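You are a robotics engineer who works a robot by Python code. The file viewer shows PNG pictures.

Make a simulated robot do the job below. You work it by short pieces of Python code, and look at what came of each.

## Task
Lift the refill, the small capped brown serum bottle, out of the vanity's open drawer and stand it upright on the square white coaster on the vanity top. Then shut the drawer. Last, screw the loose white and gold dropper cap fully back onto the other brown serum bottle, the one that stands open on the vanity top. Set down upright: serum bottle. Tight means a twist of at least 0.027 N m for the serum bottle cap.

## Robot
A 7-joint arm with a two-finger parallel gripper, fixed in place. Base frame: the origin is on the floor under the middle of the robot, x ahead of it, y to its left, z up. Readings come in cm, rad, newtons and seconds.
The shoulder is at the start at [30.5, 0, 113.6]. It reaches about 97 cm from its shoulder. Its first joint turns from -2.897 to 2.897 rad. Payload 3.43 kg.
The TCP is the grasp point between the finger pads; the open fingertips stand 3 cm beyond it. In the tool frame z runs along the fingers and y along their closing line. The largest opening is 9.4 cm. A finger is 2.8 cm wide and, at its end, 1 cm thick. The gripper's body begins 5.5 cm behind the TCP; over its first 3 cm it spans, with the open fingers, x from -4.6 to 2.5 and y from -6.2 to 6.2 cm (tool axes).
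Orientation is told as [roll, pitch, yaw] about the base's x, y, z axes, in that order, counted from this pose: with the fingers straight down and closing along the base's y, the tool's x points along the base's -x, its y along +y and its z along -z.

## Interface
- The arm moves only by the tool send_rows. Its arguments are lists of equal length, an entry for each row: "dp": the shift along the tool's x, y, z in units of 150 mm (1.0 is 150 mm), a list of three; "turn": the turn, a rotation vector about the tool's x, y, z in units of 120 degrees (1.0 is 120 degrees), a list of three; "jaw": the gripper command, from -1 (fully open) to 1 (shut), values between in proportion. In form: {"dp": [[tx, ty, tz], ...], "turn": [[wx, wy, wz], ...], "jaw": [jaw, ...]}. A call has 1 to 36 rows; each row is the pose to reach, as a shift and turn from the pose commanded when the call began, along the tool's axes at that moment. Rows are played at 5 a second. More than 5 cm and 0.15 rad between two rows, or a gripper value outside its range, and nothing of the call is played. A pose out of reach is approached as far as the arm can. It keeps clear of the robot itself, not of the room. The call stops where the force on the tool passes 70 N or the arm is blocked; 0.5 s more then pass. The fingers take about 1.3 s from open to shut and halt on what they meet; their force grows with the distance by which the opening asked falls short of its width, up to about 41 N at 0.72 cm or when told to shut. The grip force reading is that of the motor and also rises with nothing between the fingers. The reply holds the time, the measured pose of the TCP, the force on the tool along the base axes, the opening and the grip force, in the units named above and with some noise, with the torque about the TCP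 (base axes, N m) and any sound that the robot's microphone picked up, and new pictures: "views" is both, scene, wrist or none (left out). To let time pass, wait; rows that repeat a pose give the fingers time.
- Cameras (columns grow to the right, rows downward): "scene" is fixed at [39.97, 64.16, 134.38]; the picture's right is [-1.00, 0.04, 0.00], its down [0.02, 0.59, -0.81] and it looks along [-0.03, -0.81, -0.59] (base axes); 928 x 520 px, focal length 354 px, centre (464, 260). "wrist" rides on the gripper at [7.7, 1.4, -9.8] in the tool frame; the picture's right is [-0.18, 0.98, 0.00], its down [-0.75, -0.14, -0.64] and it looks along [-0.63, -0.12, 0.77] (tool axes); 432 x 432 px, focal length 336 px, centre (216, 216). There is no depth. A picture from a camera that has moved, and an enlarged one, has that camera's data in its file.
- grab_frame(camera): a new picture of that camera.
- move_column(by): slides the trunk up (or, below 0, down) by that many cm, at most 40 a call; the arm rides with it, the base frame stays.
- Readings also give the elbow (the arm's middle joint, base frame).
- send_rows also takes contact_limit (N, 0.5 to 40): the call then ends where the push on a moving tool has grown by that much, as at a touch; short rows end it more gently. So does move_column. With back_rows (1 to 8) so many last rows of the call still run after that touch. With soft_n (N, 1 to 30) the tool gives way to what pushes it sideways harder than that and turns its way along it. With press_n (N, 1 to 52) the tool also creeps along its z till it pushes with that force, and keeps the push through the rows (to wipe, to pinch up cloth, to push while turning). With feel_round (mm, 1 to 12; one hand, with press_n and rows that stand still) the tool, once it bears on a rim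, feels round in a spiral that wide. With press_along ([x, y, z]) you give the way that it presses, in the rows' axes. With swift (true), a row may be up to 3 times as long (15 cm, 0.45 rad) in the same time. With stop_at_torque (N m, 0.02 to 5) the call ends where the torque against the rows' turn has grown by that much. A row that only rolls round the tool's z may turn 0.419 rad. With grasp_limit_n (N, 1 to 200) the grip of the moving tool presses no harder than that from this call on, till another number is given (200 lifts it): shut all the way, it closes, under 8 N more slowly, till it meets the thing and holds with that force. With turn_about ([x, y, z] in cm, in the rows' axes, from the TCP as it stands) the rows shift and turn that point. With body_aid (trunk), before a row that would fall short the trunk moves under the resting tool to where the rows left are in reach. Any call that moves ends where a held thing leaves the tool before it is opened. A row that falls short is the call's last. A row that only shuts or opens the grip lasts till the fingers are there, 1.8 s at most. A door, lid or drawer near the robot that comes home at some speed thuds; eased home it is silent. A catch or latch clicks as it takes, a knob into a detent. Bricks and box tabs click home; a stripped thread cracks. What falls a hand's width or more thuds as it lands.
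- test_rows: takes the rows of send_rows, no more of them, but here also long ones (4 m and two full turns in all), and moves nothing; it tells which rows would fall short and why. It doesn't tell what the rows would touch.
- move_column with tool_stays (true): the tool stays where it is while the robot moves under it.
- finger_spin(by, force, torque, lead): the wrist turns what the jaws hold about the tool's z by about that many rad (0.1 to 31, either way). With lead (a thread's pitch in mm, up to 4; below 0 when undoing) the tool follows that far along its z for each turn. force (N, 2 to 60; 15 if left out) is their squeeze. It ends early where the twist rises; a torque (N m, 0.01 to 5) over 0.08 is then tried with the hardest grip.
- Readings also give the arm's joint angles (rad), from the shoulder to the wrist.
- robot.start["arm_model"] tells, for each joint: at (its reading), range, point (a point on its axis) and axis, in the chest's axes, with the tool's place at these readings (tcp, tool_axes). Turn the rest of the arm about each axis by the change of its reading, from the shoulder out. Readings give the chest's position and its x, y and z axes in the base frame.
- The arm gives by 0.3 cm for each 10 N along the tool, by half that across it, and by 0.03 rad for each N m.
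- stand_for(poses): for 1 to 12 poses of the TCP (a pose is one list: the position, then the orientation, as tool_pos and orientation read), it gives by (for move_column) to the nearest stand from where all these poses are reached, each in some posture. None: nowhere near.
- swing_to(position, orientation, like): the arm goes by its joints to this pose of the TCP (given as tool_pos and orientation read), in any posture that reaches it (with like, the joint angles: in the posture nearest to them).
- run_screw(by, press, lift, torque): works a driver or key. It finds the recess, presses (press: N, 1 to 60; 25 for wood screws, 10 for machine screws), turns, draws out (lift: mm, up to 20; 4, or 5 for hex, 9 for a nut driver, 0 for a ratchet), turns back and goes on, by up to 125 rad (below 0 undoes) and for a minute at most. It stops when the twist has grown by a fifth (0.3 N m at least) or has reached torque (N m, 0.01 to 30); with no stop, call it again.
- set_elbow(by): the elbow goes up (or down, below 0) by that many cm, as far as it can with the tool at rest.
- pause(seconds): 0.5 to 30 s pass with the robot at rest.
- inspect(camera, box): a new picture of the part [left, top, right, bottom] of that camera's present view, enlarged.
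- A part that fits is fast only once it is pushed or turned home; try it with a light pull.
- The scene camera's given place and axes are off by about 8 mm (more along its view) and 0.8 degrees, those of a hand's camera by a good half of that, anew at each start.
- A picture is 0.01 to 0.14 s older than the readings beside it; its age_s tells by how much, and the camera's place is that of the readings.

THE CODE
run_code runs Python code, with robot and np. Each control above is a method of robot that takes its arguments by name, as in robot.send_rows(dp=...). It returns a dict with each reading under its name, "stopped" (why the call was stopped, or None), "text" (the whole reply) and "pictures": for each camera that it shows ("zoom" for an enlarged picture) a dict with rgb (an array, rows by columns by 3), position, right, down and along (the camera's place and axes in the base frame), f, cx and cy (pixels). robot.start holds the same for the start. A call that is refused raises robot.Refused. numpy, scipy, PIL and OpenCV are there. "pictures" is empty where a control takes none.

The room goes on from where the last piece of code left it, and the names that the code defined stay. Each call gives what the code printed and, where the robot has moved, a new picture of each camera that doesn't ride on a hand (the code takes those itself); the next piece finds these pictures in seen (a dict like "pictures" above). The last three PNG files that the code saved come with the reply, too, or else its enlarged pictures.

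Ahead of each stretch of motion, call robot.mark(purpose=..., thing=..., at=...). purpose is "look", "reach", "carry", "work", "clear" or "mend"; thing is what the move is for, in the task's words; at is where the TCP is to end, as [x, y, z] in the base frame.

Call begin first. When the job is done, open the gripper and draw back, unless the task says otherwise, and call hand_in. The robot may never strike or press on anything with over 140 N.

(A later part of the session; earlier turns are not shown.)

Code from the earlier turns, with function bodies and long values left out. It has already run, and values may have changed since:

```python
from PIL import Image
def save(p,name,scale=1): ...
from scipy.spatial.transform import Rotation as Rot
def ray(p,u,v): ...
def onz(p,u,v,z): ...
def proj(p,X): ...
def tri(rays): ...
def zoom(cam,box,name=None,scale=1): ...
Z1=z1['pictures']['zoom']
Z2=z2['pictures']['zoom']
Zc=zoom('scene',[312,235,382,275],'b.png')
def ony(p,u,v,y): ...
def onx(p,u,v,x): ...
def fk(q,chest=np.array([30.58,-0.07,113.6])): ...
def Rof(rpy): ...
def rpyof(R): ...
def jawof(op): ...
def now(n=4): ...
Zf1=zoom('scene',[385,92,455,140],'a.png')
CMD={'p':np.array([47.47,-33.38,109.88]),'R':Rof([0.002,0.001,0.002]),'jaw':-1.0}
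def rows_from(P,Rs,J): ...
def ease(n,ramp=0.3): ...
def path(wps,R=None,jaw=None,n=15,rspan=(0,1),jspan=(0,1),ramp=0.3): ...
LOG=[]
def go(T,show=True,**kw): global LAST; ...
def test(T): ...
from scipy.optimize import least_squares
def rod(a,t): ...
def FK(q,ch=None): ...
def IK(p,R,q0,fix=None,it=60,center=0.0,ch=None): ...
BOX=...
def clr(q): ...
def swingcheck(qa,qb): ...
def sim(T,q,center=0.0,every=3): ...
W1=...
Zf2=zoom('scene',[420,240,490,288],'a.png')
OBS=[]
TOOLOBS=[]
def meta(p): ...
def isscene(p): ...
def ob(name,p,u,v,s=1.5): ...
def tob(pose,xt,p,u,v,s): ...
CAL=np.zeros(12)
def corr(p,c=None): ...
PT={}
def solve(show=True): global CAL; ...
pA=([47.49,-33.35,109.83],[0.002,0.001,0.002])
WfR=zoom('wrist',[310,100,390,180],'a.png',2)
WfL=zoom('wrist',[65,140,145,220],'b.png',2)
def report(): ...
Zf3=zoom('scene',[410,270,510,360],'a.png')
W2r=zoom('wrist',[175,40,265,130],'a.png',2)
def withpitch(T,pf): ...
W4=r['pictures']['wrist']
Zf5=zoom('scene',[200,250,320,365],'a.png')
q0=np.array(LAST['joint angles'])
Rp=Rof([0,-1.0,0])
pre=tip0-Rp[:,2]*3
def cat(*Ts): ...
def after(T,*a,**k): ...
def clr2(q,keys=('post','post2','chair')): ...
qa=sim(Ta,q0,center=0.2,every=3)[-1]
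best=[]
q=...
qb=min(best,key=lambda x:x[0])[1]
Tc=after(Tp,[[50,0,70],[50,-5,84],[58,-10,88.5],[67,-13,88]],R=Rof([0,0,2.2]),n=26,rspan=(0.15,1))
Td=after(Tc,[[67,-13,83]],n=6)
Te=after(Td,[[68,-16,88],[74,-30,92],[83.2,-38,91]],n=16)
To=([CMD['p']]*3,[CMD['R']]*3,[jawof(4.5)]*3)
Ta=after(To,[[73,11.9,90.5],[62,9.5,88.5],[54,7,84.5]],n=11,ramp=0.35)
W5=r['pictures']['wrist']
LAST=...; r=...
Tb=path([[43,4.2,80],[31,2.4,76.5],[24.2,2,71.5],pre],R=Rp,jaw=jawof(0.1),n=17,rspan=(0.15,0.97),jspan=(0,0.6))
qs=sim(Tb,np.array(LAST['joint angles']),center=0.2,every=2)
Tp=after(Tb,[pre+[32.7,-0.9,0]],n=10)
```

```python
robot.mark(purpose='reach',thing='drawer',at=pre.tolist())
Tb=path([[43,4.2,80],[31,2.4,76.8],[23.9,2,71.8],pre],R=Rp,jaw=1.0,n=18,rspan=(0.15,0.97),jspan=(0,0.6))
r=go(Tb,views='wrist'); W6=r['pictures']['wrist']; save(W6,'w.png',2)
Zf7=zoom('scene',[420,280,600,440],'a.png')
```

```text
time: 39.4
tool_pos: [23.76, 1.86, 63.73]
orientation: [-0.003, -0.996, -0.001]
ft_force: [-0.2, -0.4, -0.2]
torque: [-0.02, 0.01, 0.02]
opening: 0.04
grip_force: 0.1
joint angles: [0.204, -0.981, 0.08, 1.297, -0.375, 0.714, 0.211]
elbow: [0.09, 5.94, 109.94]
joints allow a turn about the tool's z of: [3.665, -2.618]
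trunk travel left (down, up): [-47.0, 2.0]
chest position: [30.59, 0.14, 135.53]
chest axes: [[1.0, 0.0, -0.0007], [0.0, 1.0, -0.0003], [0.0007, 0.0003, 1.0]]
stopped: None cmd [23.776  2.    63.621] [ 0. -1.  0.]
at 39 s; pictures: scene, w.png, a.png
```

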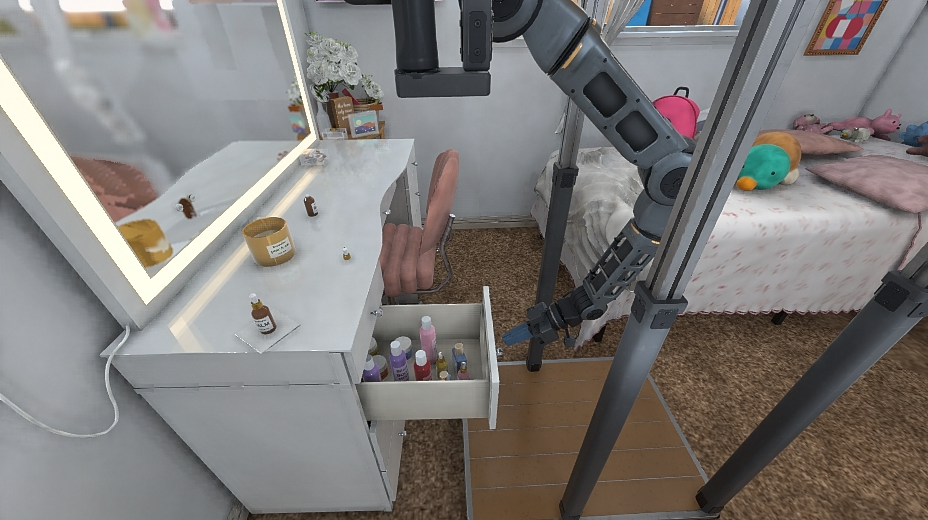

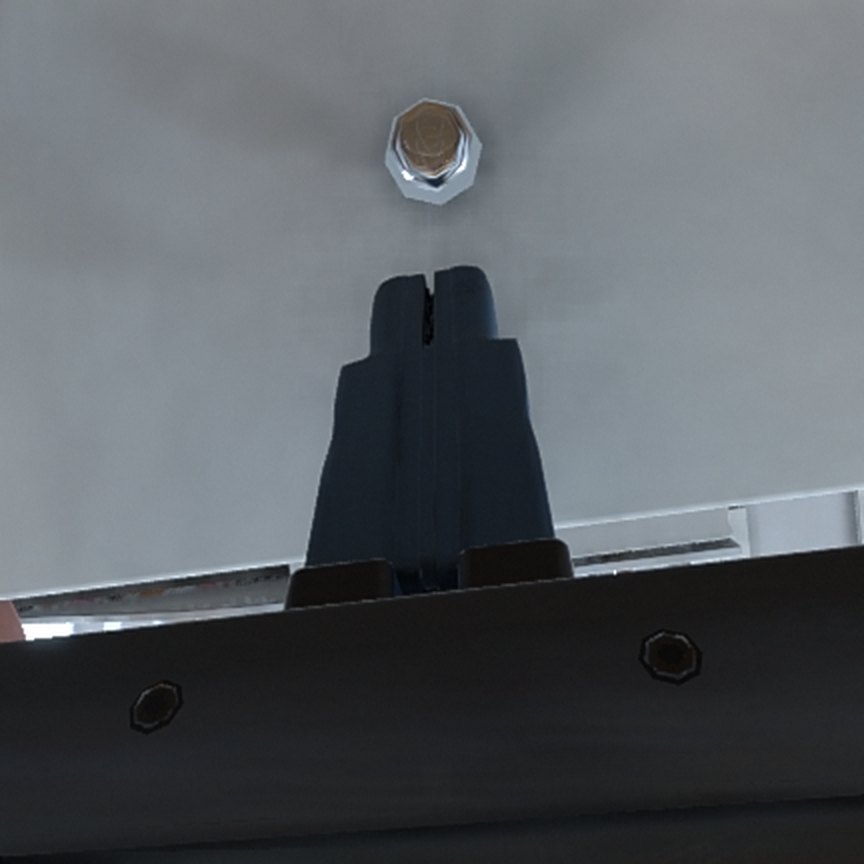

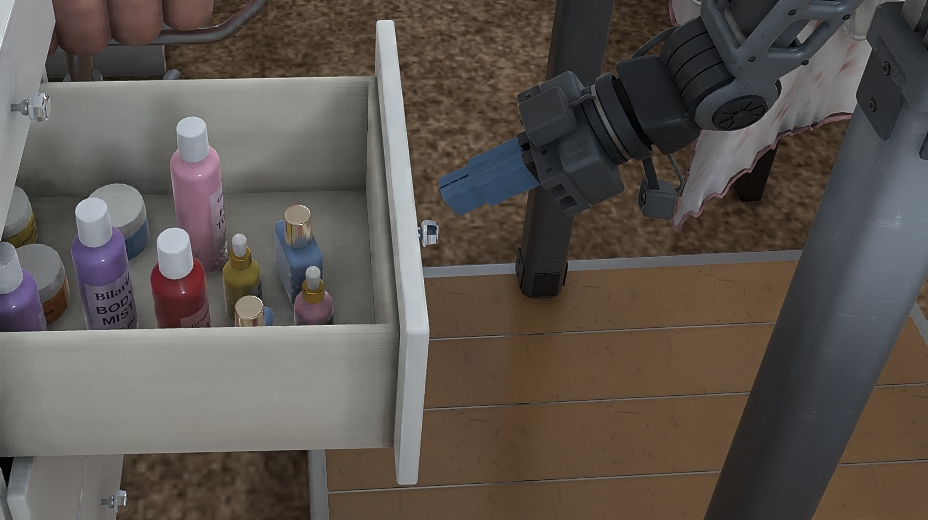

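```python
dr=np.array([1,-0.028,0.])
robot.mark(purpose='work',thing='drawer',at=(pre+dr*32.6).tolist())
v=np.array([0.4,0.6,0.6,0.5,0.4,0.4,0.6,0.85,1.1]+[1.3]*17+[1.1,0.8,0.5,0.25]); s=np.cumsum(v); print(s[-1],len(s))
T=([pre+dr*x for x in s],[Rp]*len(s),[1.0]*len(s))
r=go(T,views='wrist'); save(r['pictures']['wrist'],'w.png',2)
Zf8=zoom('scene',[320,290,460,450],'a.png')
```

```text
30.20000000000001 30
time: 45.8
tool_pos: [53.97, 1.24, 63.78]
orientation: [-0.003, -0.996, -0.002]
ft_force: [-4.1, -1.6, 0.6]
torque: [0.02, 0.01, -0.09]
opening: 0.09
grip_force: 0.8
joint angles: [0.108, -0.6, -0.049, 1.504, -0.396, 0.099, 0.337]
elbow: [10.89, 2.35, 100.3]
joints allow a turn about the tool's z of: [4.189, -4.189]
trunk travel left (down, up): [-47.0, 2.0]
chest position: [30.62, 0.13, 135.52]
chest axes: [[1.0, 0.0, -0.0009], [0.0, 1.0, -0.0002], [0.0009, 0.0002, 1.0]]
stopped: None cmd [53.976  1.154 63.621] [ 0. -1.  0.]
at 46 s; pictures: scene, w.png, a.png
```

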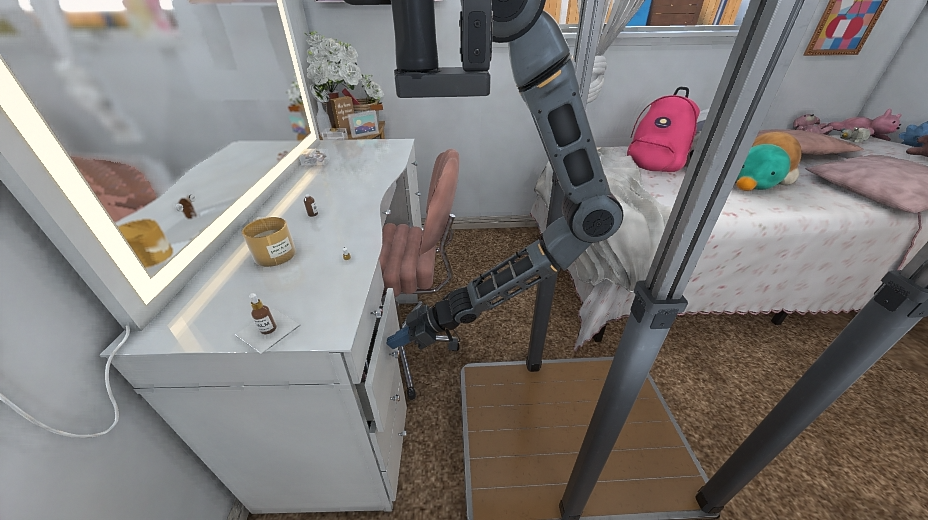

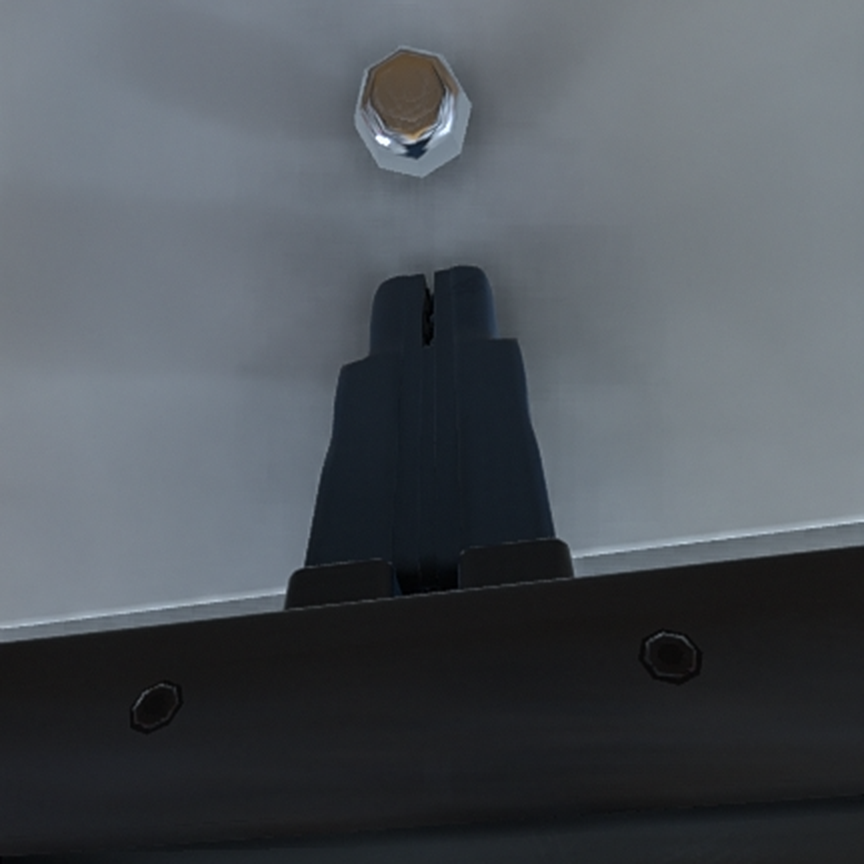

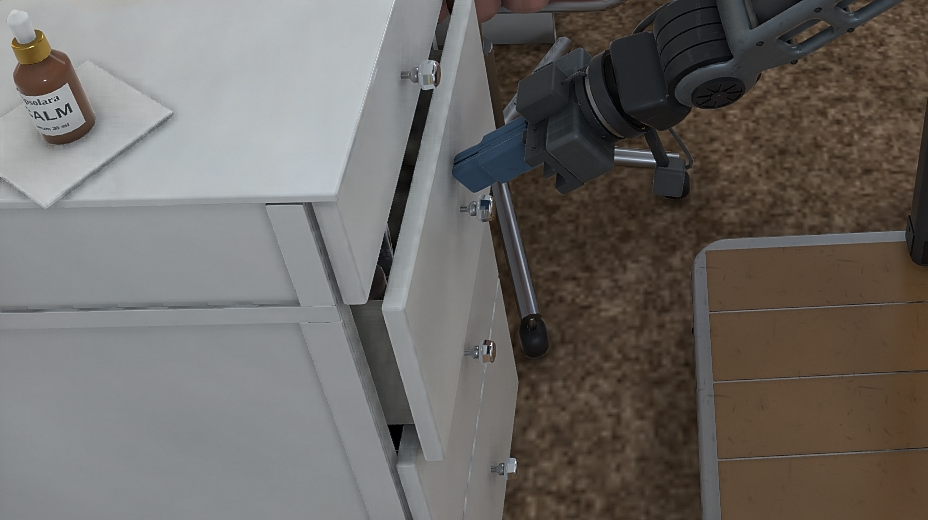

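```python
v=np.array([0.3,0.45,0.45,0.4,0.3,0.25,0.2,0.2,0.2,0.2,0.2,0.2]); s=np.cumsum(v); p0=CMD['p'].copy()
T=([p0+dr*x for x in s],[Rp]*len(s),[1.0]*len(s))
r=go(T,contact_limit=9)
Zf8=zoom('scene',[320,290,460,450],'a.png')
```

```text
time: 48.5
tool_pos: [56.18, 1.11, 63.74]
orientation: [0.0, -0.998, -0.003]
ft_force: [-4.8, -0.8, 0.8]
torque: [-0.02, -0.03, -0.01]
opening: 0.08
grip_force: 0.7
joint angles: [0.096, -0.557, -0.052, 1.491, -0.389, 0.07, 0.339]
elbow: [12.57, 1.88, 99.3]
joints allow a turn about the tool's z of: [4.189, -4.189]
trunk travel left (down, up): [-47.1, 1.9]
chest position: [30.62, 0.13, 135.52]
chest axes: [[1.0, 0.0, -0.0009], [0.0, 1.0, -0.0002], [0.0009, 0.0002, 1.0]]
stopped in row 11: the force on the tool changed by as much as was asked; the commanded pose now lies on the row's line, as far along as the tool got
stopped: stopped in row 11: the force on the tool changed by as much as was asked; the commanded pose now lies on the row's line, as far along as the tool got cmd [56.18  1.11 63.74] [-0.    -0.998 -0.003]
at 48 s; pictures: scene, a.png
```

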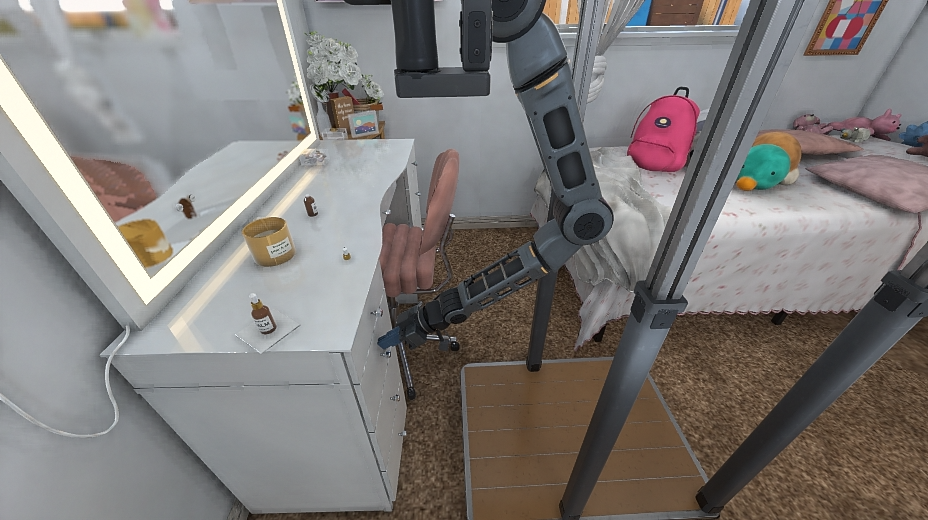

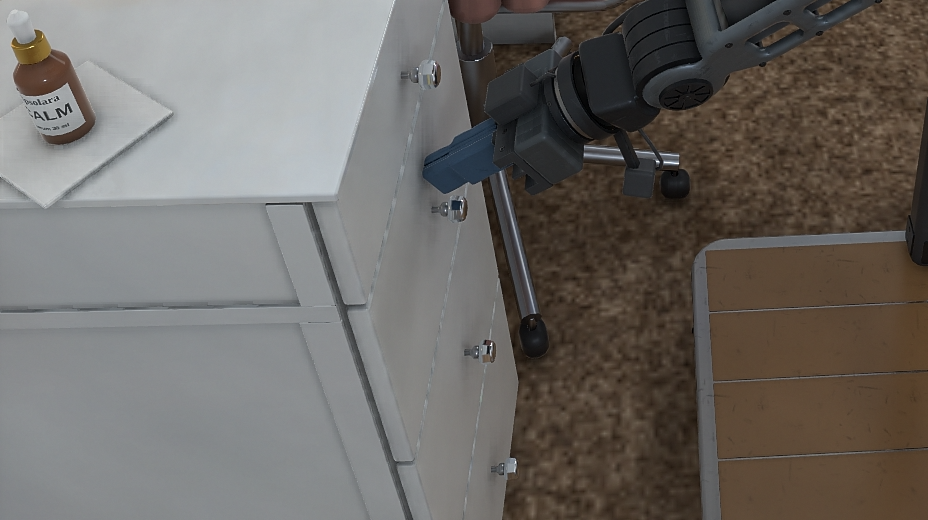

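```python
CMD.update(p=np.array([56.2,1.08,63.62]),R=Rp,jaw=1.0)
q0=np.array(LAST['joint angles']); CH=np.array(LAST['chest position'])
BOX.pop('drawer',None); BOX['vanity']=([59,-110,0],[110,19,79.9]); BOX['knobs']=([56.5,0,0],[60,2.6,74.5]); BOX['candle']=([80,-24,79],[95,-9,90])
zt=79.87
zc=corr(Zc); CAP=onz(zc,467,298,zt); print('cap',CAP,ony(zc,433,161,CAP[1]),ony(zc,456,250,CAP[1]))
z2c=corr(Z2); C0=onz(z2c,360,212,zt); print('candle',C0,ony(z2c,331,137,C0[1]),ony(z2c,268,150,C0[1]),ony(z2c,395,122,C0[1]))
YAW=2.3
for name,wp,rs_ in (('a',[[51,0.3,68],[49,-3,80],[55,-9,88.5],[CAP[0],CAP[1],88.5]],(0.1,0.95)),('b',[[51,0.3,68],[50,-1,80],[56,-6,88.5],[CAP[0],CAP[1],88.5]],(0.25,1)),('c',[[51,-1,68],[49,-7,80],[55,-12,88.5],[CAP[0],CAP[1],88.5]],(0.05,0.9))):
    Tc=path(wp,R=Rof([0,0,YAW]),jaw=jawof(4),n=28,rspan=rs_,jspan=(0.3,0.8),ramp=0.2); print(name); test(Tc)
    qs=sim(Tc,q0,center=0.2,every=3); print(min(clr2(q) for q in qs),min(clr(q) for q in qs[4:]))
```

```text
cap [ 67.07  -13.155  79.87 ] [ 67.061 -13.155  83.244] [ 67.049 -13.155  81.068]
candle [ 87.373 -16.47   79.87 ] [ 87.293 -16.47   88.026] [ 93.196 -16.47   86.899] [ 81.303 -16.47   89.339]
a
every row is in reach
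1 [56.  1. 64.] [ 0.084 -0.558 -0.041  1.482 -0.387  0.079  0.341] 0.0 elb [13.  2. 99.] (-2.5, 'knobs')
4 [54.  1. 65.] [ 0.065 -0.629 -0.027  1.558 -0.383  0.074  0.346] 0.0 elb [ 10.   2. 101.] (-0.1, 'knobs')
7 [50. -0. 70.] [-0.304 -0.774  0.091  1.783 -0.395 -0.089  0.351] 0.0 elb [  6.  -8. 104.] (3.0, 'knobs')
10 [49. -1. 75.] [-0.779 -0.947  0.215  2.026 -0.31  -0.334  0.293] 0.0 elb [  9. -22. 109.] (3.0, 'post')
13 [49. -3. 81.] [-1.174 -1.151  0.316  2.228 -0.144 -0.526  0.181] 0.0 elb [ 18. -33. 116.] (5.0, 'post')
16 [51. -6. 86.] [-1.528 -1.376  0.433  2.345  0.105 -0.622  0.047] 0.0 elb [ 30. -39. 124.] (6.7, 'vanity')
19 [55. -9. 88.] [-1.629 -1.462  0.641  2.334  0.642 -0.727 -0.551] 0.0 elb [ 35. -39. 128.] (6.4, 'vanity')
22 [ 60. -11.  88.] [-1.778 -1.466  0.789  2.2    0.955 -0.895 -1.001] 0.0 elb [ 41. -38. 129.] (5.6, 'vanity')
25 [ 65. -13.  88.] [-1.882 -1.42   0.906  2.064  1.076 -1.087 -1.319] 0.0 elb [ 45. -36. 127.] (5.6, 'vanity')
28 [ 67. -13.  88.] [-1.828 -1.31   1.01   2.02   1.064 -1.212 -1.425] 0.0 elb [ 43. -36. 123.] (5.6, 'vanity')
(0.6, 'post') (0.6, 'post')
b
every row is in reach
1 [56.  1. 64.] [ 0.084 -0.558 -0.041  1.482 -0.387  0.079  0.342] 0.0 elb [13.  2. 99.] (-2.5, 'knobs')
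4 [54.  1. 65.] [ 0.064 -0.628 -0.025  1.554 -0.383  0.077  0.346] 0.0 elb [ 10.   2. 101.] (-0.1, 'knobs')
7 [51.  0. 70.] [ 0.004 -0.755  0.001  1.742 -0.369  0.012  0.367] 0.0 elb [  6.   0. 104.] (2.8, 'knobs')
10 [50. -0. 75.] [-0.334 -0.865  0.096  1.98  -0.348 -0.199  0.348] 0.0 elb [  4.  -9. 107.] (3.4, 'knobs')
13 [50. -1. 81.] [-0.839 -1.019  0.25   2.21  -0.218 -0.466  0.239] 0.0 elb [ 10. -25. 111.] (0.5, 'post')
16 [52. -3. 86.] [-1.298 -1.211  0.447  2.354  0.048 -0.65   0.094] 0.0 elb [ 22. -35. 118.] (5.9, 'vanity')
19 [57. -6. 88.] [-1.677 -1.446  0.594  2.343  0.387 -0.654 -0.105] 0.0 elb [ 37. -39. 127.] (6.0, 'vanity')
22 [ 61. -10.  88.] [-1.783 -1.464  0.769  2.207  0.892 -0.789 -0.78 ] 0.0 elb [ 41. -38. 129.] (5.6, 'vanity')
25 [ 66. -12.  88.] [-1.889 -1.452  0.878  2.066  1.092 -0.985 -1.213] 0.0 elb [ 46. -37. 128.] (5.6, 'vanity')
28 [ 67. -13.  88.] [-1.861 -1.36   0.973  2.02   1.086 -1.154 -1.392] 0.0 elb [ 45. -36. 125.] (5.6, 'vanity')
(0.5, 'post') (0.5, 'post')
c
every row is in reach
1 [56.  1. 64.] [ 0.082 -0.558 -0.04   1.482 -0.387  0.079  0.342] 0.0 elb [13.  2. 99.] (-2.5, 'knobs')
4 [54.  0. 65.] [-0.017 -0.628  0.01   1.564 -0.389  0.055  0.353] 0.0 elb [ 10.  -0. 101.] (-0.1, 'knobs')
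7 [51. -2. 69.] [-0.51  -0.795  0.173  1.785 -0.383 -0.13   0.357] 0.0 elb [  8. -13. 105.] (3.2, 'knobs')
10 [49. -4. 75.] [-0.965 -1.006  0.283  2.001 -0.278 -0.331  0.302] 0.0 elb [ 13. -27. 111.] (1.2, 'post')
13 [49. -7. 80.] [-1.322 -1.243  0.339  2.178 -0.126 -0.468  0.203] 0.0 elb [ 23. -36. 119.] (4.9, 'chair')
16 [ 51. -10.  85.] [-1.605 -1.466  0.408  2.294  0.149 -0.536 -0.021] 0.0 elb [ 33. -39. 128.] (3.1, 'chair')
19 [ 54. -12.  88.] [-1.572 -1.465  0.681  2.31   0.781 -0.787 -0.834] 0.0 elb [ 33. -40. 128.] (6.4, 'chair')
22 [ 60. -13.  88.] [-1.772 -1.456  0.811  2.188  0.981 -0.983 -1.154] 0.0 elb [ 41. -38. 128.] (5.6, 'vanity')
25 [ 65. -13.  88.] [-1.832 -1.365  0.949  2.062  1.059 -1.153 -1.37 ] 0.0 elb [ 44. -37. 125.] (5.6, 'vanity')
28 [ 67. -13.  88.] [-1.8   -1.266  1.041  2.02   1.045 -1.262 -1.455] 0.0 elb [ 42. -36. 122.] (5.6, 'vanity')
(1.2, 'post') (1.2, 'knobs')
at 48 s; pictures: scene
```

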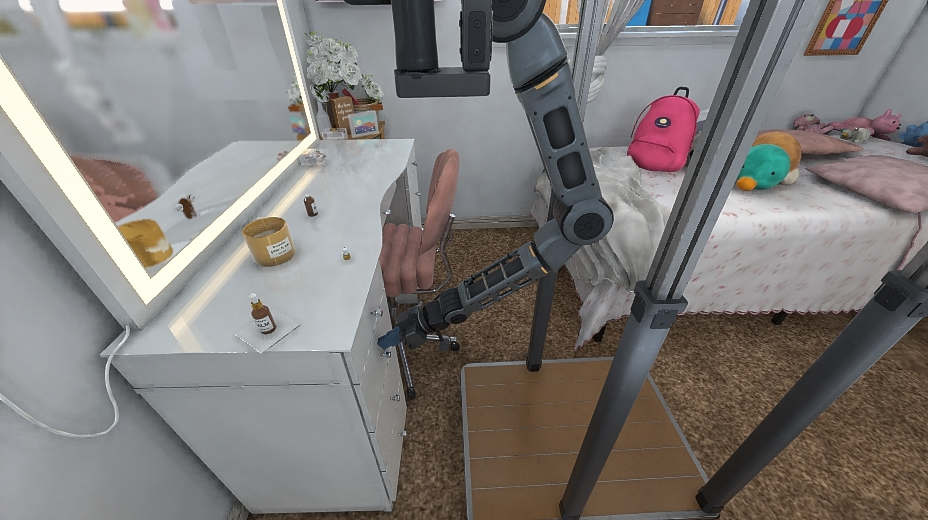

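```python
def sm(x): x=np.clip(x,0,1); return x
def mk(wp,ps,ys,n=28,yaw=YAW):
    T=path(wp,jaw=jawof(4),n=n,jspan=(0.3,0.8),ramp=0.2); s=ease(n,0.2)
    Rs=[Rot.from_rotvec([0,-1+sm((x-ps[0])/(ps[1]-ps[0])),0]).as_matrix()@Rof([0,0,yaw*sm((x-ys[0])/(ys[1]-ys[0]))]) for x in s]
    return (T[0],Rs,T[2])
wp=[[50.5,0.3,68],[49,-3,80],[55,-8,88.5],[CAP[0],CAP[1],88.5]]
for ps in ((0.08,0.5),(0.08,0.7),(0.08,0.9),(0.2,1)):
    for ys in ((0.05,0.7),(0.1,0.85),(0.1,1),(0.3,1)):
        T=mk(wp,ps,ys); qs=sim(T,q0,center=0.2,every=0)
        print(ps,ys,min(clr2(q,('post',)) for q in qs),min(clr2(q,('chair',)) for q in qs),min(clr(q) for q in qs[5:]),qs[-1],FK(qs[-1])[2][3].round(0))
```

```text
(0.08, 0.5) (0.05, 0.7) (5.3, 'post') (7.3, 'chair') (2.8, 'knobs') [-1.689 -1.063  1.167  2.02   0.942 -1.473 -1.595] [ 38. -34. 115.]
(0.08, 0.5) (0.1, 0.85) (5.8, 'post') (7.8, 'chair') (2.8, 'knobs') [-1.685 -1.056  1.172  2.02   0.937 -1.481 -1.601] [ 38. -34. 115.]
(0.08, 0.5) (0.1, 1) (6.3, 'post') (7.3, 'chair') (2.8, 'knobs') [-1.683 -1.05   1.175  2.02   0.934 -1.486 -1.605] [ 38. -33. 114.]
(0.08, 0.5) (0.3, 1) (9.4, 'post') (6.5, 'chair') (2.8, 'knobs') [-1.667 -1.017  1.194  2.02   0.915 -1.518 -1.629] [ 37. -33. 113.]
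(0.08, 0.7) (0.05, 0.7) (3.0, 'post') (9.6, 'chair') (2.8, 'knobs') [-1.702 -1.09   1.152  2.02   0.956 -1.447 -1.576] [ 39. -34. 116.]
(0.08, 0.7) (0.1, 0.85) (2.9, 'post') (9.0, 'chair') (2.8, 'knobs') [-1.697 -1.081  1.157  2.02   0.951 -1.456 -1.583] [ 38. -34. 115.]
(0.08, 0.7) (0.1, 1) (3.3, 'post') (7.9, 'chair') (2.8, 'knobs') [-1.694 -1.075  1.161  2.02   0.948 -1.462 -1.587] [ 38. -34. 115.]
(0.08, 0.7) (0.3, 1) (4.6, 'post') (7.2, 'chair') (2.8, 'knobs') [-1.69  -1.065  1.167  2.02   0.942 -1.472 -1.594] [ 38. -34. 115.]
(0.08, 0.9) (0.05, 0.7) (1.9, 'post') (11.1, 'chair') (1.9, 'post') [-1.719 -1.123  1.132  2.02   0.974 -1.414 -1.553] [ 39. -35. 117.]
(0.08, 0.9) (0.1, 0.85) (1.7, 'post') (10.9, 'chair') (1.7, 'post') [-1.719 -1.123  1.132  2.02   0.974 -1.414 -1.553] [ 39. -35. 117.]
(0.08, 0.9) (0.1, 1) (1.7, 'post') (9.6, 'chair') (1.7, 'post') [-1.711 -1.107  1.142  2.02   0.965 -1.43  -1.564] [ 39. -34. 116.]
(0.08, 0.9) (0.3, 1) (2.4, 'post') (8.9, 'chair') (2.4, 'post') [-1.712 -1.109  1.14   2.02   0.967 -1.428 -1.563] [ 39. -34. 116.]
(0.2, 1) (0.05, 0.7) (1.0, 'post') (11.3, 'chair') (1.0, 'post') [-1.73  -1.145  1.119  2.02   0.985 -1.392 -1.538] [ 40. -35. 117.]
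(0.2, 1) (0.1, 0.85) (0.7, 'post') (11.5, 'chair') (0.7, 'post') [-1.74  -1.163  1.108  2.02   0.994 -1.373 -1.526] [ 40. -35. 118.]
(0.2, 1) (0.1, 1) (0.6, 'post') (10.7, 'chair') (0.6, 'post') [-1.733 -1.149  1.116  2.02   0.988 -1.387 -1.535] [ 40. -35. 118.]
(0.2, 1) (0.3, 1) (1.1, 'post') (10.4, 'chair') (1.1, 'post') [-1.742 -1.166  1.106  2.02   0.996 -1.369 -1.523] [ 40. -35. 118.]
at 48 s; pictures: none, as the robot has not moved
```

```python
YAW=2.05
T=mk(wp,(0.08,0.72),(0.05,0.8),n=29,yaw=YAW); test(T)
qs=sim(T,q0,center=0.2,every=0); print(min(clr2(q,('post',)) for q in qs),min(clr2(q,('chair',)) for q in qs),min(clr(q) for q in qs[5:]),qs[-1])
print(max(Rot.from_matrix(a.T@b).magnitude() for a,b in zip(T[1],T[1][1:])))
robot.mark(purpose='reach',thing='dropper cap',at=[float(CAP[0]),float(CAP[1]),83.1])
r=go(T,views='wrist'); W7=r['pictures']['wrist']; save(W7,'w.png',2); pG=(r['tool_pos'],r['orientation'])
print(proj(corr(W7),[CAP[0],CAP[1],83.24]))
Zf9=zoom('scene',[300,200,390,275],'a.png')
W7c=zoom('wrist',[175,85,265,175],'b.png',2)
```

```text
every row is in reach
(2.9, 'post') (9.0, 'chair') (2.6, 'knobs') [-1.674 -1.032  1.185  2.02   0.924 -1.503 -1.368]
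0.13238771821569614
time: 56.2
tool_pos: [67.22, -13.33, 88.68]
orientation: [0.003, 0.002, 2.049]
ft_force: [-0.2, 0.5, 0.1]
torque: [0.02, -0.01, -0.01]
opening: 3.83
grip_force: 0.1
joint angles: [-1.559, -0.74, 1.344, 2.026, 0.731, -1.761, -1.59]
elbow: [34.02, -26.44, 105.03]
joints allow a turn about the tool's z of: [4.887, -1.92]
trunk travel left (down, up): [-47.1, 1.9]
chest position: [30.57, -0.05, 135.6]
chest axes: [[1.0, 0.0, -0.0013], [0.0, 1.0, 0.0004], [0.0013, -0.0004, 1.0]]
stopped: None cmd [ 67.07  -13.155  88.5  ] [0.   0.   2.05]
[220.171 145.687]
at 56 s; pictures: scene, w.png, a.png, b.png
```

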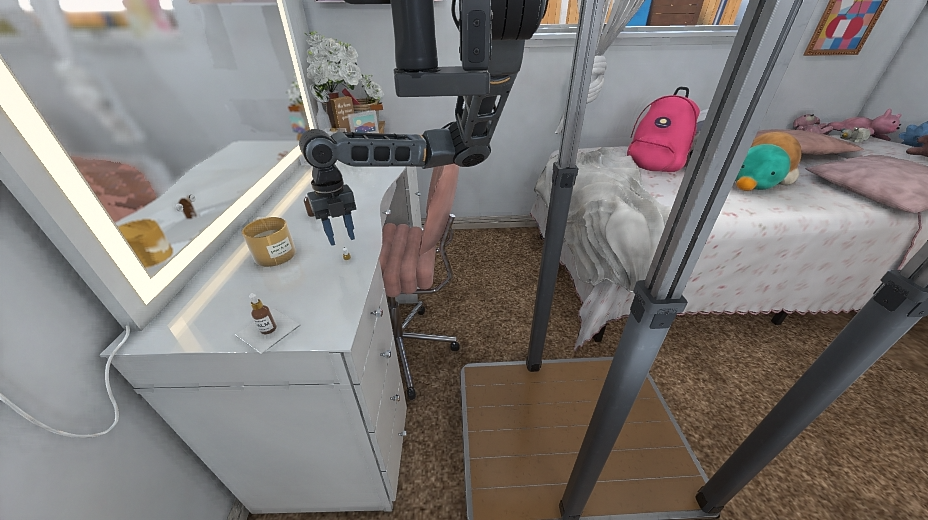

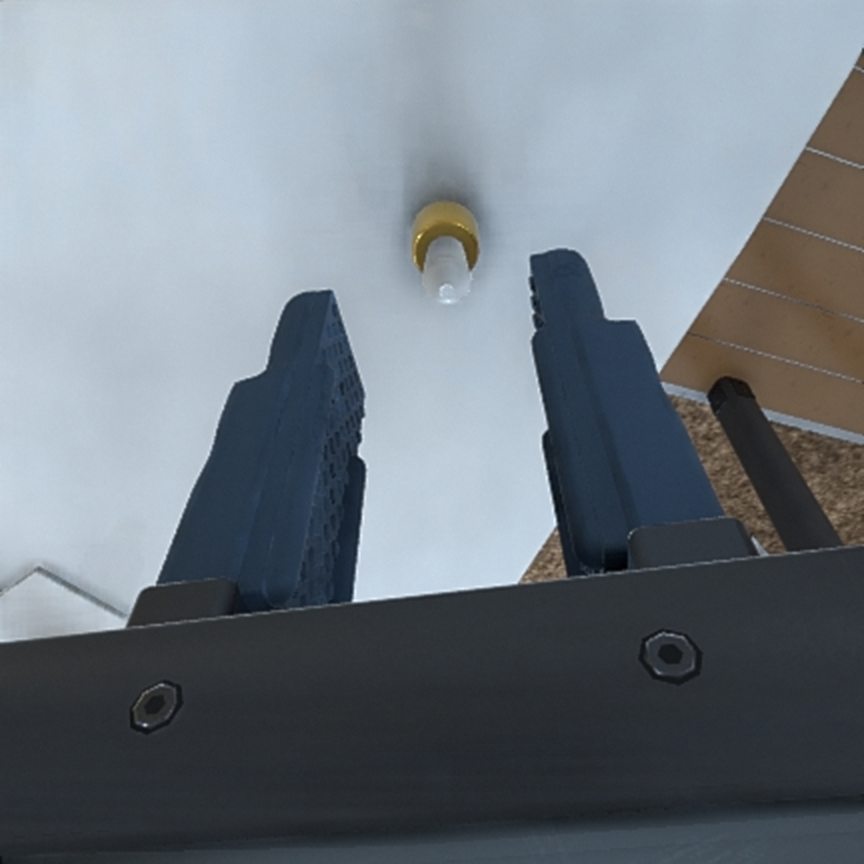

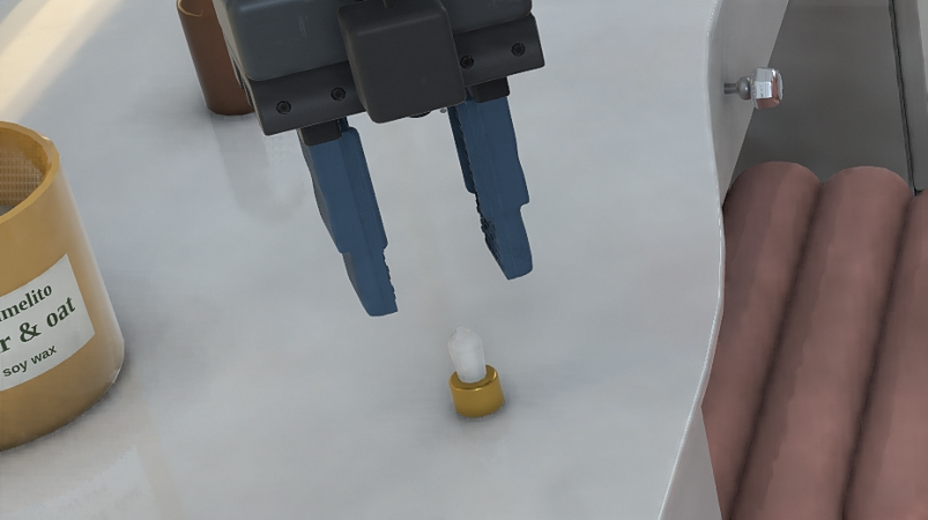

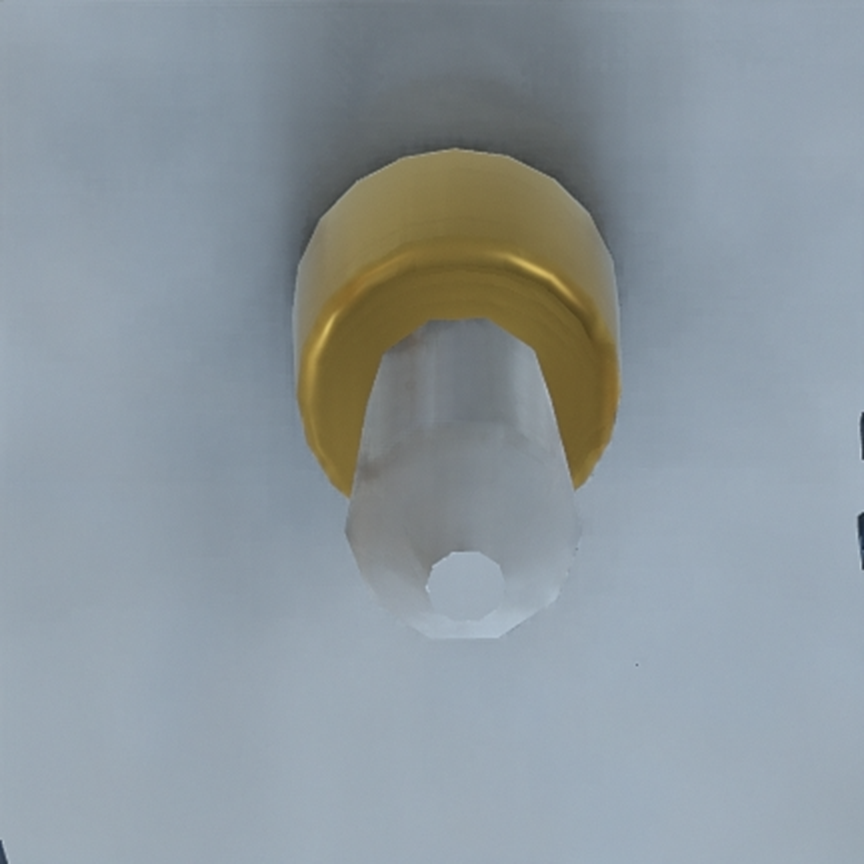

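```python
ob('cap',Zc,433,161,1.5);ob('cap',W7c,466/2,586/2,1);ob('co1',W7,38/2,568/2,.7)
tob(pG,[-1.35,-3.83/2,3],Zf9,397,311,2.5);tob(pG,[-1.35,3.83/2,3],Zf9,509,280,2.5)
solve()
CAP=PT['cap'].copy(); w=corr(W7c)
# fit collar circles in wrist view
def circ(p,C,r,n=40): return np.array([proj(p,C+r*np.array([np.cos(a),np.sin(a),0])) for a in np.linspace(0,2*np.pi,n)])
from PIL import ImageDraw
def overlay(p,circles,name,scale=1):
    im=Image.fromarray(p['rgb']); im=im.resize((im.width*scale,im.height*scale),Image.LANCZOS); d=ImageDraw.Draw(im)
    for C,r_,col in circles: d.line([tuple(x) for x in circ(corr(p),np.array(C,float),r_)*scale],fill=col,width=1)
    im.save(name)
cc=[([CAP[0],CAP[1],zt],0.97,'red'),([CAP[0],CAP[1],zt+1.2],0.97,'blue')]
overlay(W7c,cc,'a.png',2);overlay(Zc,cc,'b.png')
q0=np.array(LAST['joint angles'])
Td=path([[CAP[0],CAP[1],83.1]],n=6); qs=sim(Td,q0,center=0.2,every=6)
Te=after(Td,[[67.5,-15,87],[72,-29,91.5],[83.2,-38,92]],n=16); qs=sim(Te,qs[-1],center=0.2,every=2); print([clr2(q,('chair',))[0] for q in qs])
```

```text
scene [ 0.389 -0.15  -0.205] [0.022 0.355 0.786] wrist [-0.047 -0.105  0.645] [ 0.021 -0.302  0.04 ]
res [-0.3 -0.4  1.8  0.3  0.1  0.3 -0.5 -0.5  0.1  0.1  0.  -0.2 -0.  -0.   0.  -0.1  0.   0.  -0.   0.1  0.1  0.1  0.   0.4 -0.1 -0.1  0.  -0.2  0.2
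  0.2 -0.1  0.4  0.5 -0.1 -0.5 -0.2 -0.9 -0.   0.2  1.5 -0.1  0.4 -0.7 -1.2 -0.8 -0.2  0.3  1.9 -0.2 -0.3 -0.4 -0.   0.4 -0.1 -0.5  0.  -1.2  0.4
 -0.2  0.6 -1.2 -0.   1.2  0.5 -0.3  0.4  0.3 -2.9  2.2  0.6  1.8  0.  -0.9  0.2 -0.2 -0.6  0.9 -2.4 -1.8 -1.9]
blue [38.28   0.04  58.574] [0.06 0.05 0.08]
cap [ 66.973 -13.197  83.286] [0.04 0.04 0.06]
co1 [78.888  5.498 79.959] [0.06 0.07 0.1 ]
co3 [76.619 17.979 80.314] [0.06 0.05 0.13]
jar [61.326  0.41  53.38 ] [0.21 0.17 0.29]
lab1 [ 82.212 -36.925  84.106] [0.13 0.15 0.13]
lab2 [ 82.198 -36.917  80.709] [0.14 0.16 0.14]
neckbase [ 83.178 -38.25   85.978] [0.14 0.16 0.13]
pink [46.814 -3.456 65.88 ] [0.05 0.07 0.09]
refill [38.776 -6.599 59.094] [0.06 0.06 0.11]
uknob [57.58   1.206 73.329] [0.13 0.14 0.16]
yellow [43.183  2.321 58.999] [0.06 0.05 0.08]
1 [ 67. -13.  88.] [-1.562 -0.764  1.321  2.013  0.747 -1.726 -1.578] 0.0 elb [ 34. -27. 106.] (3.4, 'chair')
6 [ 67. -13.  83.] [-1.583 -0.816  1.204  1.911  0.749 -1.554 -1.544] 0.0 elb [ 34. -28. 107.] (0.2, 'vanity')
1 [ 67. -13.  83.] [-1.589 -0.83   1.204  1.917  0.762 -1.552 -1.534] 0.0 elb [ 35. -29. 107.] (0.6, 'vanity')
3 [ 67. -14.  86.] [-1.599 -0.878  1.234  1.953  0.814 -1.574 -1.518] 0.0 elb [ 35. -30. 109.] (3.0, 'vanity')
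5 [ 68. -18.  89.] [-1.602 -0.961  1.303  1.935  0.912 -1.574 -1.571] 0.0 elb [ 35. -32. 112.] (6.1, 'vanity')
7 [ 70. -24.  91.] [-1.608 -1.036  1.361  1.844  1.002 -1.537 -1.673] 0.0 elb [ 36. -34. 114.] (7.1, 'candle')
9 [ 72. -29.  92.] [-1.645 -1.093  1.415  1.697  1.077 -1.493 -1.792] 0.0 elb [ 37. -35. 117.] (6.6, 'candle')
11 [ 76. -34.  92.] [-1.747 -1.134  1.475  1.485  1.141 -1.449 -1.912] 0.0 elb [ 41. -35. 118.] (7.5, 'candle')
13 [ 81. -37.  92.] [-1.88  -1.167  1.526  1.247  1.198 -1.407 -2.024] 0.0 elb [ 45. -34. 120.] (9.1, 'vanity')
15 [ 83. -38.  92.] [-1.957 -1.186  1.544  1.111  1.233 -1.382 -2.086] 0.0 elb [ 48. -33. 120.] (9.1, 'vanity')
16 [ 83. -38.  92.] [-1.97  -1.19   1.544  1.089  1.241 -1.377 -2.095] 0.0 elb [ 49. -33. 121.] (9.1, 'vanity')
[4.7, 5.3, 6.1, 7.4, 8.8, 10.2, 11.4, 12.4, 13.3, 14.2, 15.3, 16.0, 16.7, 17.2, 17.5, 17.8]
at 56 s; pictures: a.png, b.png
```

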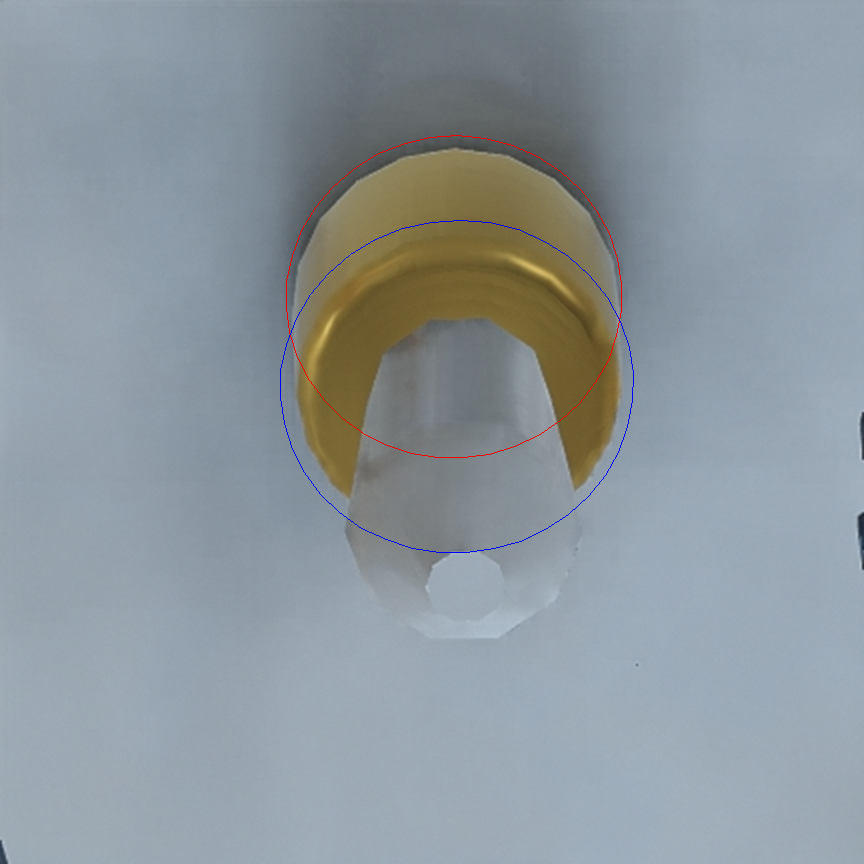

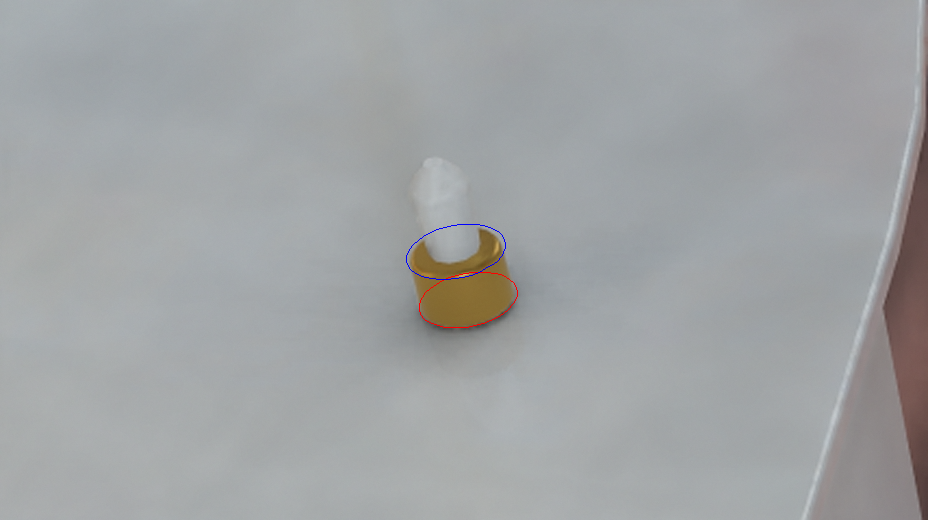

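```python
OBS.pop(); solve(False); print(CAL[:3],np.degrees(CAL[3:6]),CAL[6:9],np.degrees(CAL[9:]),PT['cap'],PT['neckbase'],PT['co1'])
def camM(p): return np.array([p['right'],p['down'],p['along']]).T
pairs=[(r_['tool_pos'],r_['orientation'],r_['pictures']['wrist']) for r_ in LOG if 'wrist' in r_['pictures']]
offs=np.array([Rof(o).T@(p['position']-np.array(t)) for t,o,p in pairs]); print(offs)
MT=Rot.from_matrix([Rof(o).T@camM(p) for t,o,p in pairs]).mean().as_matrix(); OFF=offs.mean(0)
def toolof(p):
    R=Rot.from_matrix(camM(p)@MT.T).as_matrix(); return p['position']-R@OFF,R
def settled(n=4,show=True):
    L=[toolof(robot.grab_frame(camera='wrist')['pictures']['wrist']) for _ in range(n)]
    if show:
        for t,R in L: print(t,rpyof(R))
    return np.mean([t for t,R in L],0),Rot.from_matrix([R for t,R in L]).mean().as_matrix()
print(toolof(W7)[0],toolof(W7c)[0]); ts,Rs_=settled()
```

```text
[ 0.376 -0.27  -0.235] [-0.063  0.366  0.873] [-0.061 -0.12   0.719] [ 0.002 -0.152  0.004] [ 66.961 -13.211  83.316] [ 83.066 -38.103  86.076] [78.707  5.781 80.497]
[[ 7.785  1.431 -9.864]
 [ 7.904  1.431 -9.768]
 [ 7.688  1.468 -9.745]
 [ 7.711  1.353 -9.855]
 [ 7.838  1.478 -9.775]
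 [ 7.747  1.468 -9.738]
 [ 7.734  1.346 -9.7  ]
 [ 7.701  1.42  -9.57 ]]
[ 67.195 -13.281  88.492] [ 67.195 -13.281  88.492]
[ 67.195 -13.281  88.492] [0.002 0.003 2.051]
[ 67.195 -13.281  88.492] [0.002 0.003 2.051]
[ 67.195 -13.281  88.492] [0.002 0.003 2.051]
[ 67.195 -13.281  88.492] [0.002 0.003 2.051]
at 56 s; pictures: none, as the robot has not moved
```

```python
OFF=np.array([7.74,1.42,-9.78])
def poseof(p): t,R=toolof(p); return (t,rpyof(R))
TOOLOBS.clear()
pB_,pC_,pE_,pG_=map(poseof,(W1,W2r,W4,W7c))
print(pB_,pC_,pE_,pG_)
tob(pA,[0,5.7,3],Zf1,417,477,5); tob(pA,[1.4,-4.7,3],Zf1,500,354,5); tob(pB_,[0,5.65,2.95],Zf2,434,454,3)
for xt,p,u,v in (([1.35,4.705,3],WfR,294,163),([-1.35,4.705,3],WfR,262,835),([1.35,-4.705,3],WfL,397,166),([-1.35,-4.705,3],WfL,650,715)): tob(pB_,xt,p,u/2,v/2,6)
tob(pC_,[0,3.67/2+.95,2.95],Zf3,446,301,2); tob(pE_,[0,1.82/2+.95,2.95],Zf5,410,250,2.5)
tob(pG_,[-1.35,-3.83/2,3],Zf9,397,311,2.5);tob(pG_,[-1.35,3.83/2,3],Zf9,509,280,2.5)
solve(); CAP=PT['cap'].copy()
def fitcyl(C0,r0,obs):
    def f(x):
        out=[]
        for p,u,v in obs:
            c=circ(corr(p),x[:3],x[3],400); out.append(np.min(np.linalg.norm(c-[u,v],axis=1)))
        return out
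    return least_squares(f,np.r_[C0,r0],diff_step=1e-4).x
print('cap bottom',fitcyl([CAP[0],CAP[1],zt],0.93,[(W7c,u/2,v/2) for u,v in((456,149),(509,157),(556,181),(592,218),(614,263),(402,158),(356,181),(320,219),(298,266))]+[(Zc,u,v) for u,v in((420,310),(437,324),(462,328),(490,322),(508,309),(514,295))]))
```

```text
(array([39.47 , -4.816, 85.036]), array([0.001, 0.002, 0.005])) (array([38.682, -6.563, 66.979]), array([ 0.002, -0.002,  0.004])) (array([77.791, 11.953, 92.05 ]), array([-0.003,  0.002, -0.001])) (array([ 67.202, -13.304,  88.464]), array([0.002, 0.003, 2.051]))
scene [ 0.454 -0.448 -0.151] [-0.136  0.283  0.738] wrist [-0.146 -0.053  0.719] [ 0.051 -0.098 -0.045]
res [-0.5 -0.4  1.2  0.1  0.1  0.3 -0.9 -0.4 -0.   0.1 -0.4 -0.2  0.   0.  -0.   0.   0.   0.  -0.   0.1  0.2  0.2  0.   0.5 -0.1 -0.1  0.  -0.2  0.3
  0.3 -0.2  0.6  0.5  0.  -0.5 -0.3 -0.6 -0.1  0.5  1.5  0.2  0.3 -0.5 -1.5 -0.2 -0.3 -0.5  0.1 -0.1 -0.2 -0.3 -0.   0.3 -0.1 -0.3  0.   0.3  0.4
 -0.6 -0.3  1.4 -0.3 -0.3  0.5  0.  -2.1  0.9  0.6  0.7  0.3 -0.3 -0.8 -0.3 -0.2  2.   0.1 -0.8  0.4]
blue [38.321 -0.005 58.566] [0.05 0.05 0.08]
cap [ 67.003 -13.152  83.34 ] [0.03 0.04 0.05]
co1 [78.812  5.638 80.341] [0.11 0.13 0.21]
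co3 [76.657 17.918 80.344] [0.06 0.05 0.12]
jar [61.285  0.473 53.46 ] [0.2  0.17 0.29]
lab1 [ 82.253 -36.826  84.101] [0.13 0.16 0.13]
lab2 [ 82.24  -36.812  80.706] [0.13 0.17 0.14]
neckbase [ 83.218 -38.149  85.97 ] [0.14 0.17 0.13]
pink [46.854 -3.468 65.909] [0.05 0.07 0.09]
refill [38.832 -6.644 59.076] [0.06 0.05 0.11]
uknob [57.603  1.199 73.365] [0.13 0.14 0.17]
yellow [43.219  2.289 59.002] [0.06 0.06 0.08]
cap bottom [ 66.985 -13.111  79.933   0.935]
at 56 s; pictures: none, as the robot has not moved
```

```python
CAPB=np.array([66.99,-13.14,79.93])
ta,Ra=settled(1)
goal=np.array([CAPB[0],CAPB[1],83.17])
Rg=Rof([0,0,YAW]); Rcmd=Rot.from_matrix(Rg@Ra.T@CMD['R']).as_matrix()
tg=CMD['p']+(goal-ta)
T=path([[tg[0],tg[1],85.5],tg],R=Rcmd,jaw=jawof(3.2),n=7)
r=go(T,views='wrist'); ta,Ra=settled(1); print('cap in tool',Ra.T@(CAPB-ta))
W8c=zoom('wrist',[160,110,280,250],None); Zf10=zoom('scene',[312,230,382,275],None)
cc=[(CAPB,0.935,'red'),(CAPB+[0,0,3.41],0.2,'blue')]
overlay(W8c,cc,'a.png',2);overlay(Zf10,cc,'b.png')
```

```text
[ 67.202 -13.304  88.464] [0.002 0.003 2.051]
time: 57.9
tool_pos: [67.02, -13.09, 83.24]
orientation: [0.0, -0.007, 2.048]
ft_force: [0.2, 0.0, 0.2]
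torque: [0.02, 0.0, 0.0]
opening: 3.28
grip_force: 0.1
joint angles: [-1.532, -0.71, 1.262, 1.922, 0.681, -1.646, -1.63]
elbow: [33.2, -25.55, 104.18]
joints allow a turn about the tool's z of: [6.283, -1.92]
trunk travel left (down, up): [-47.1, 1.9]
chest position: [30.57, -0.05, 135.6]
chest axes: [[1.0, 0.0, -0.0013], [0.0, 1.0, 0.0004], [0.0013, -0.0004, 1.0]]
stopped: None cmd [ 66.858 -12.991  83.206] [-0.002 -0.003  2.049]
[ 67.007 -13.037  83.195] [-0.    -0.007  2.051]
cap in tool [0.106 0.064 3.264]
at 58 s; pictures: scene, a.png, b.png
```

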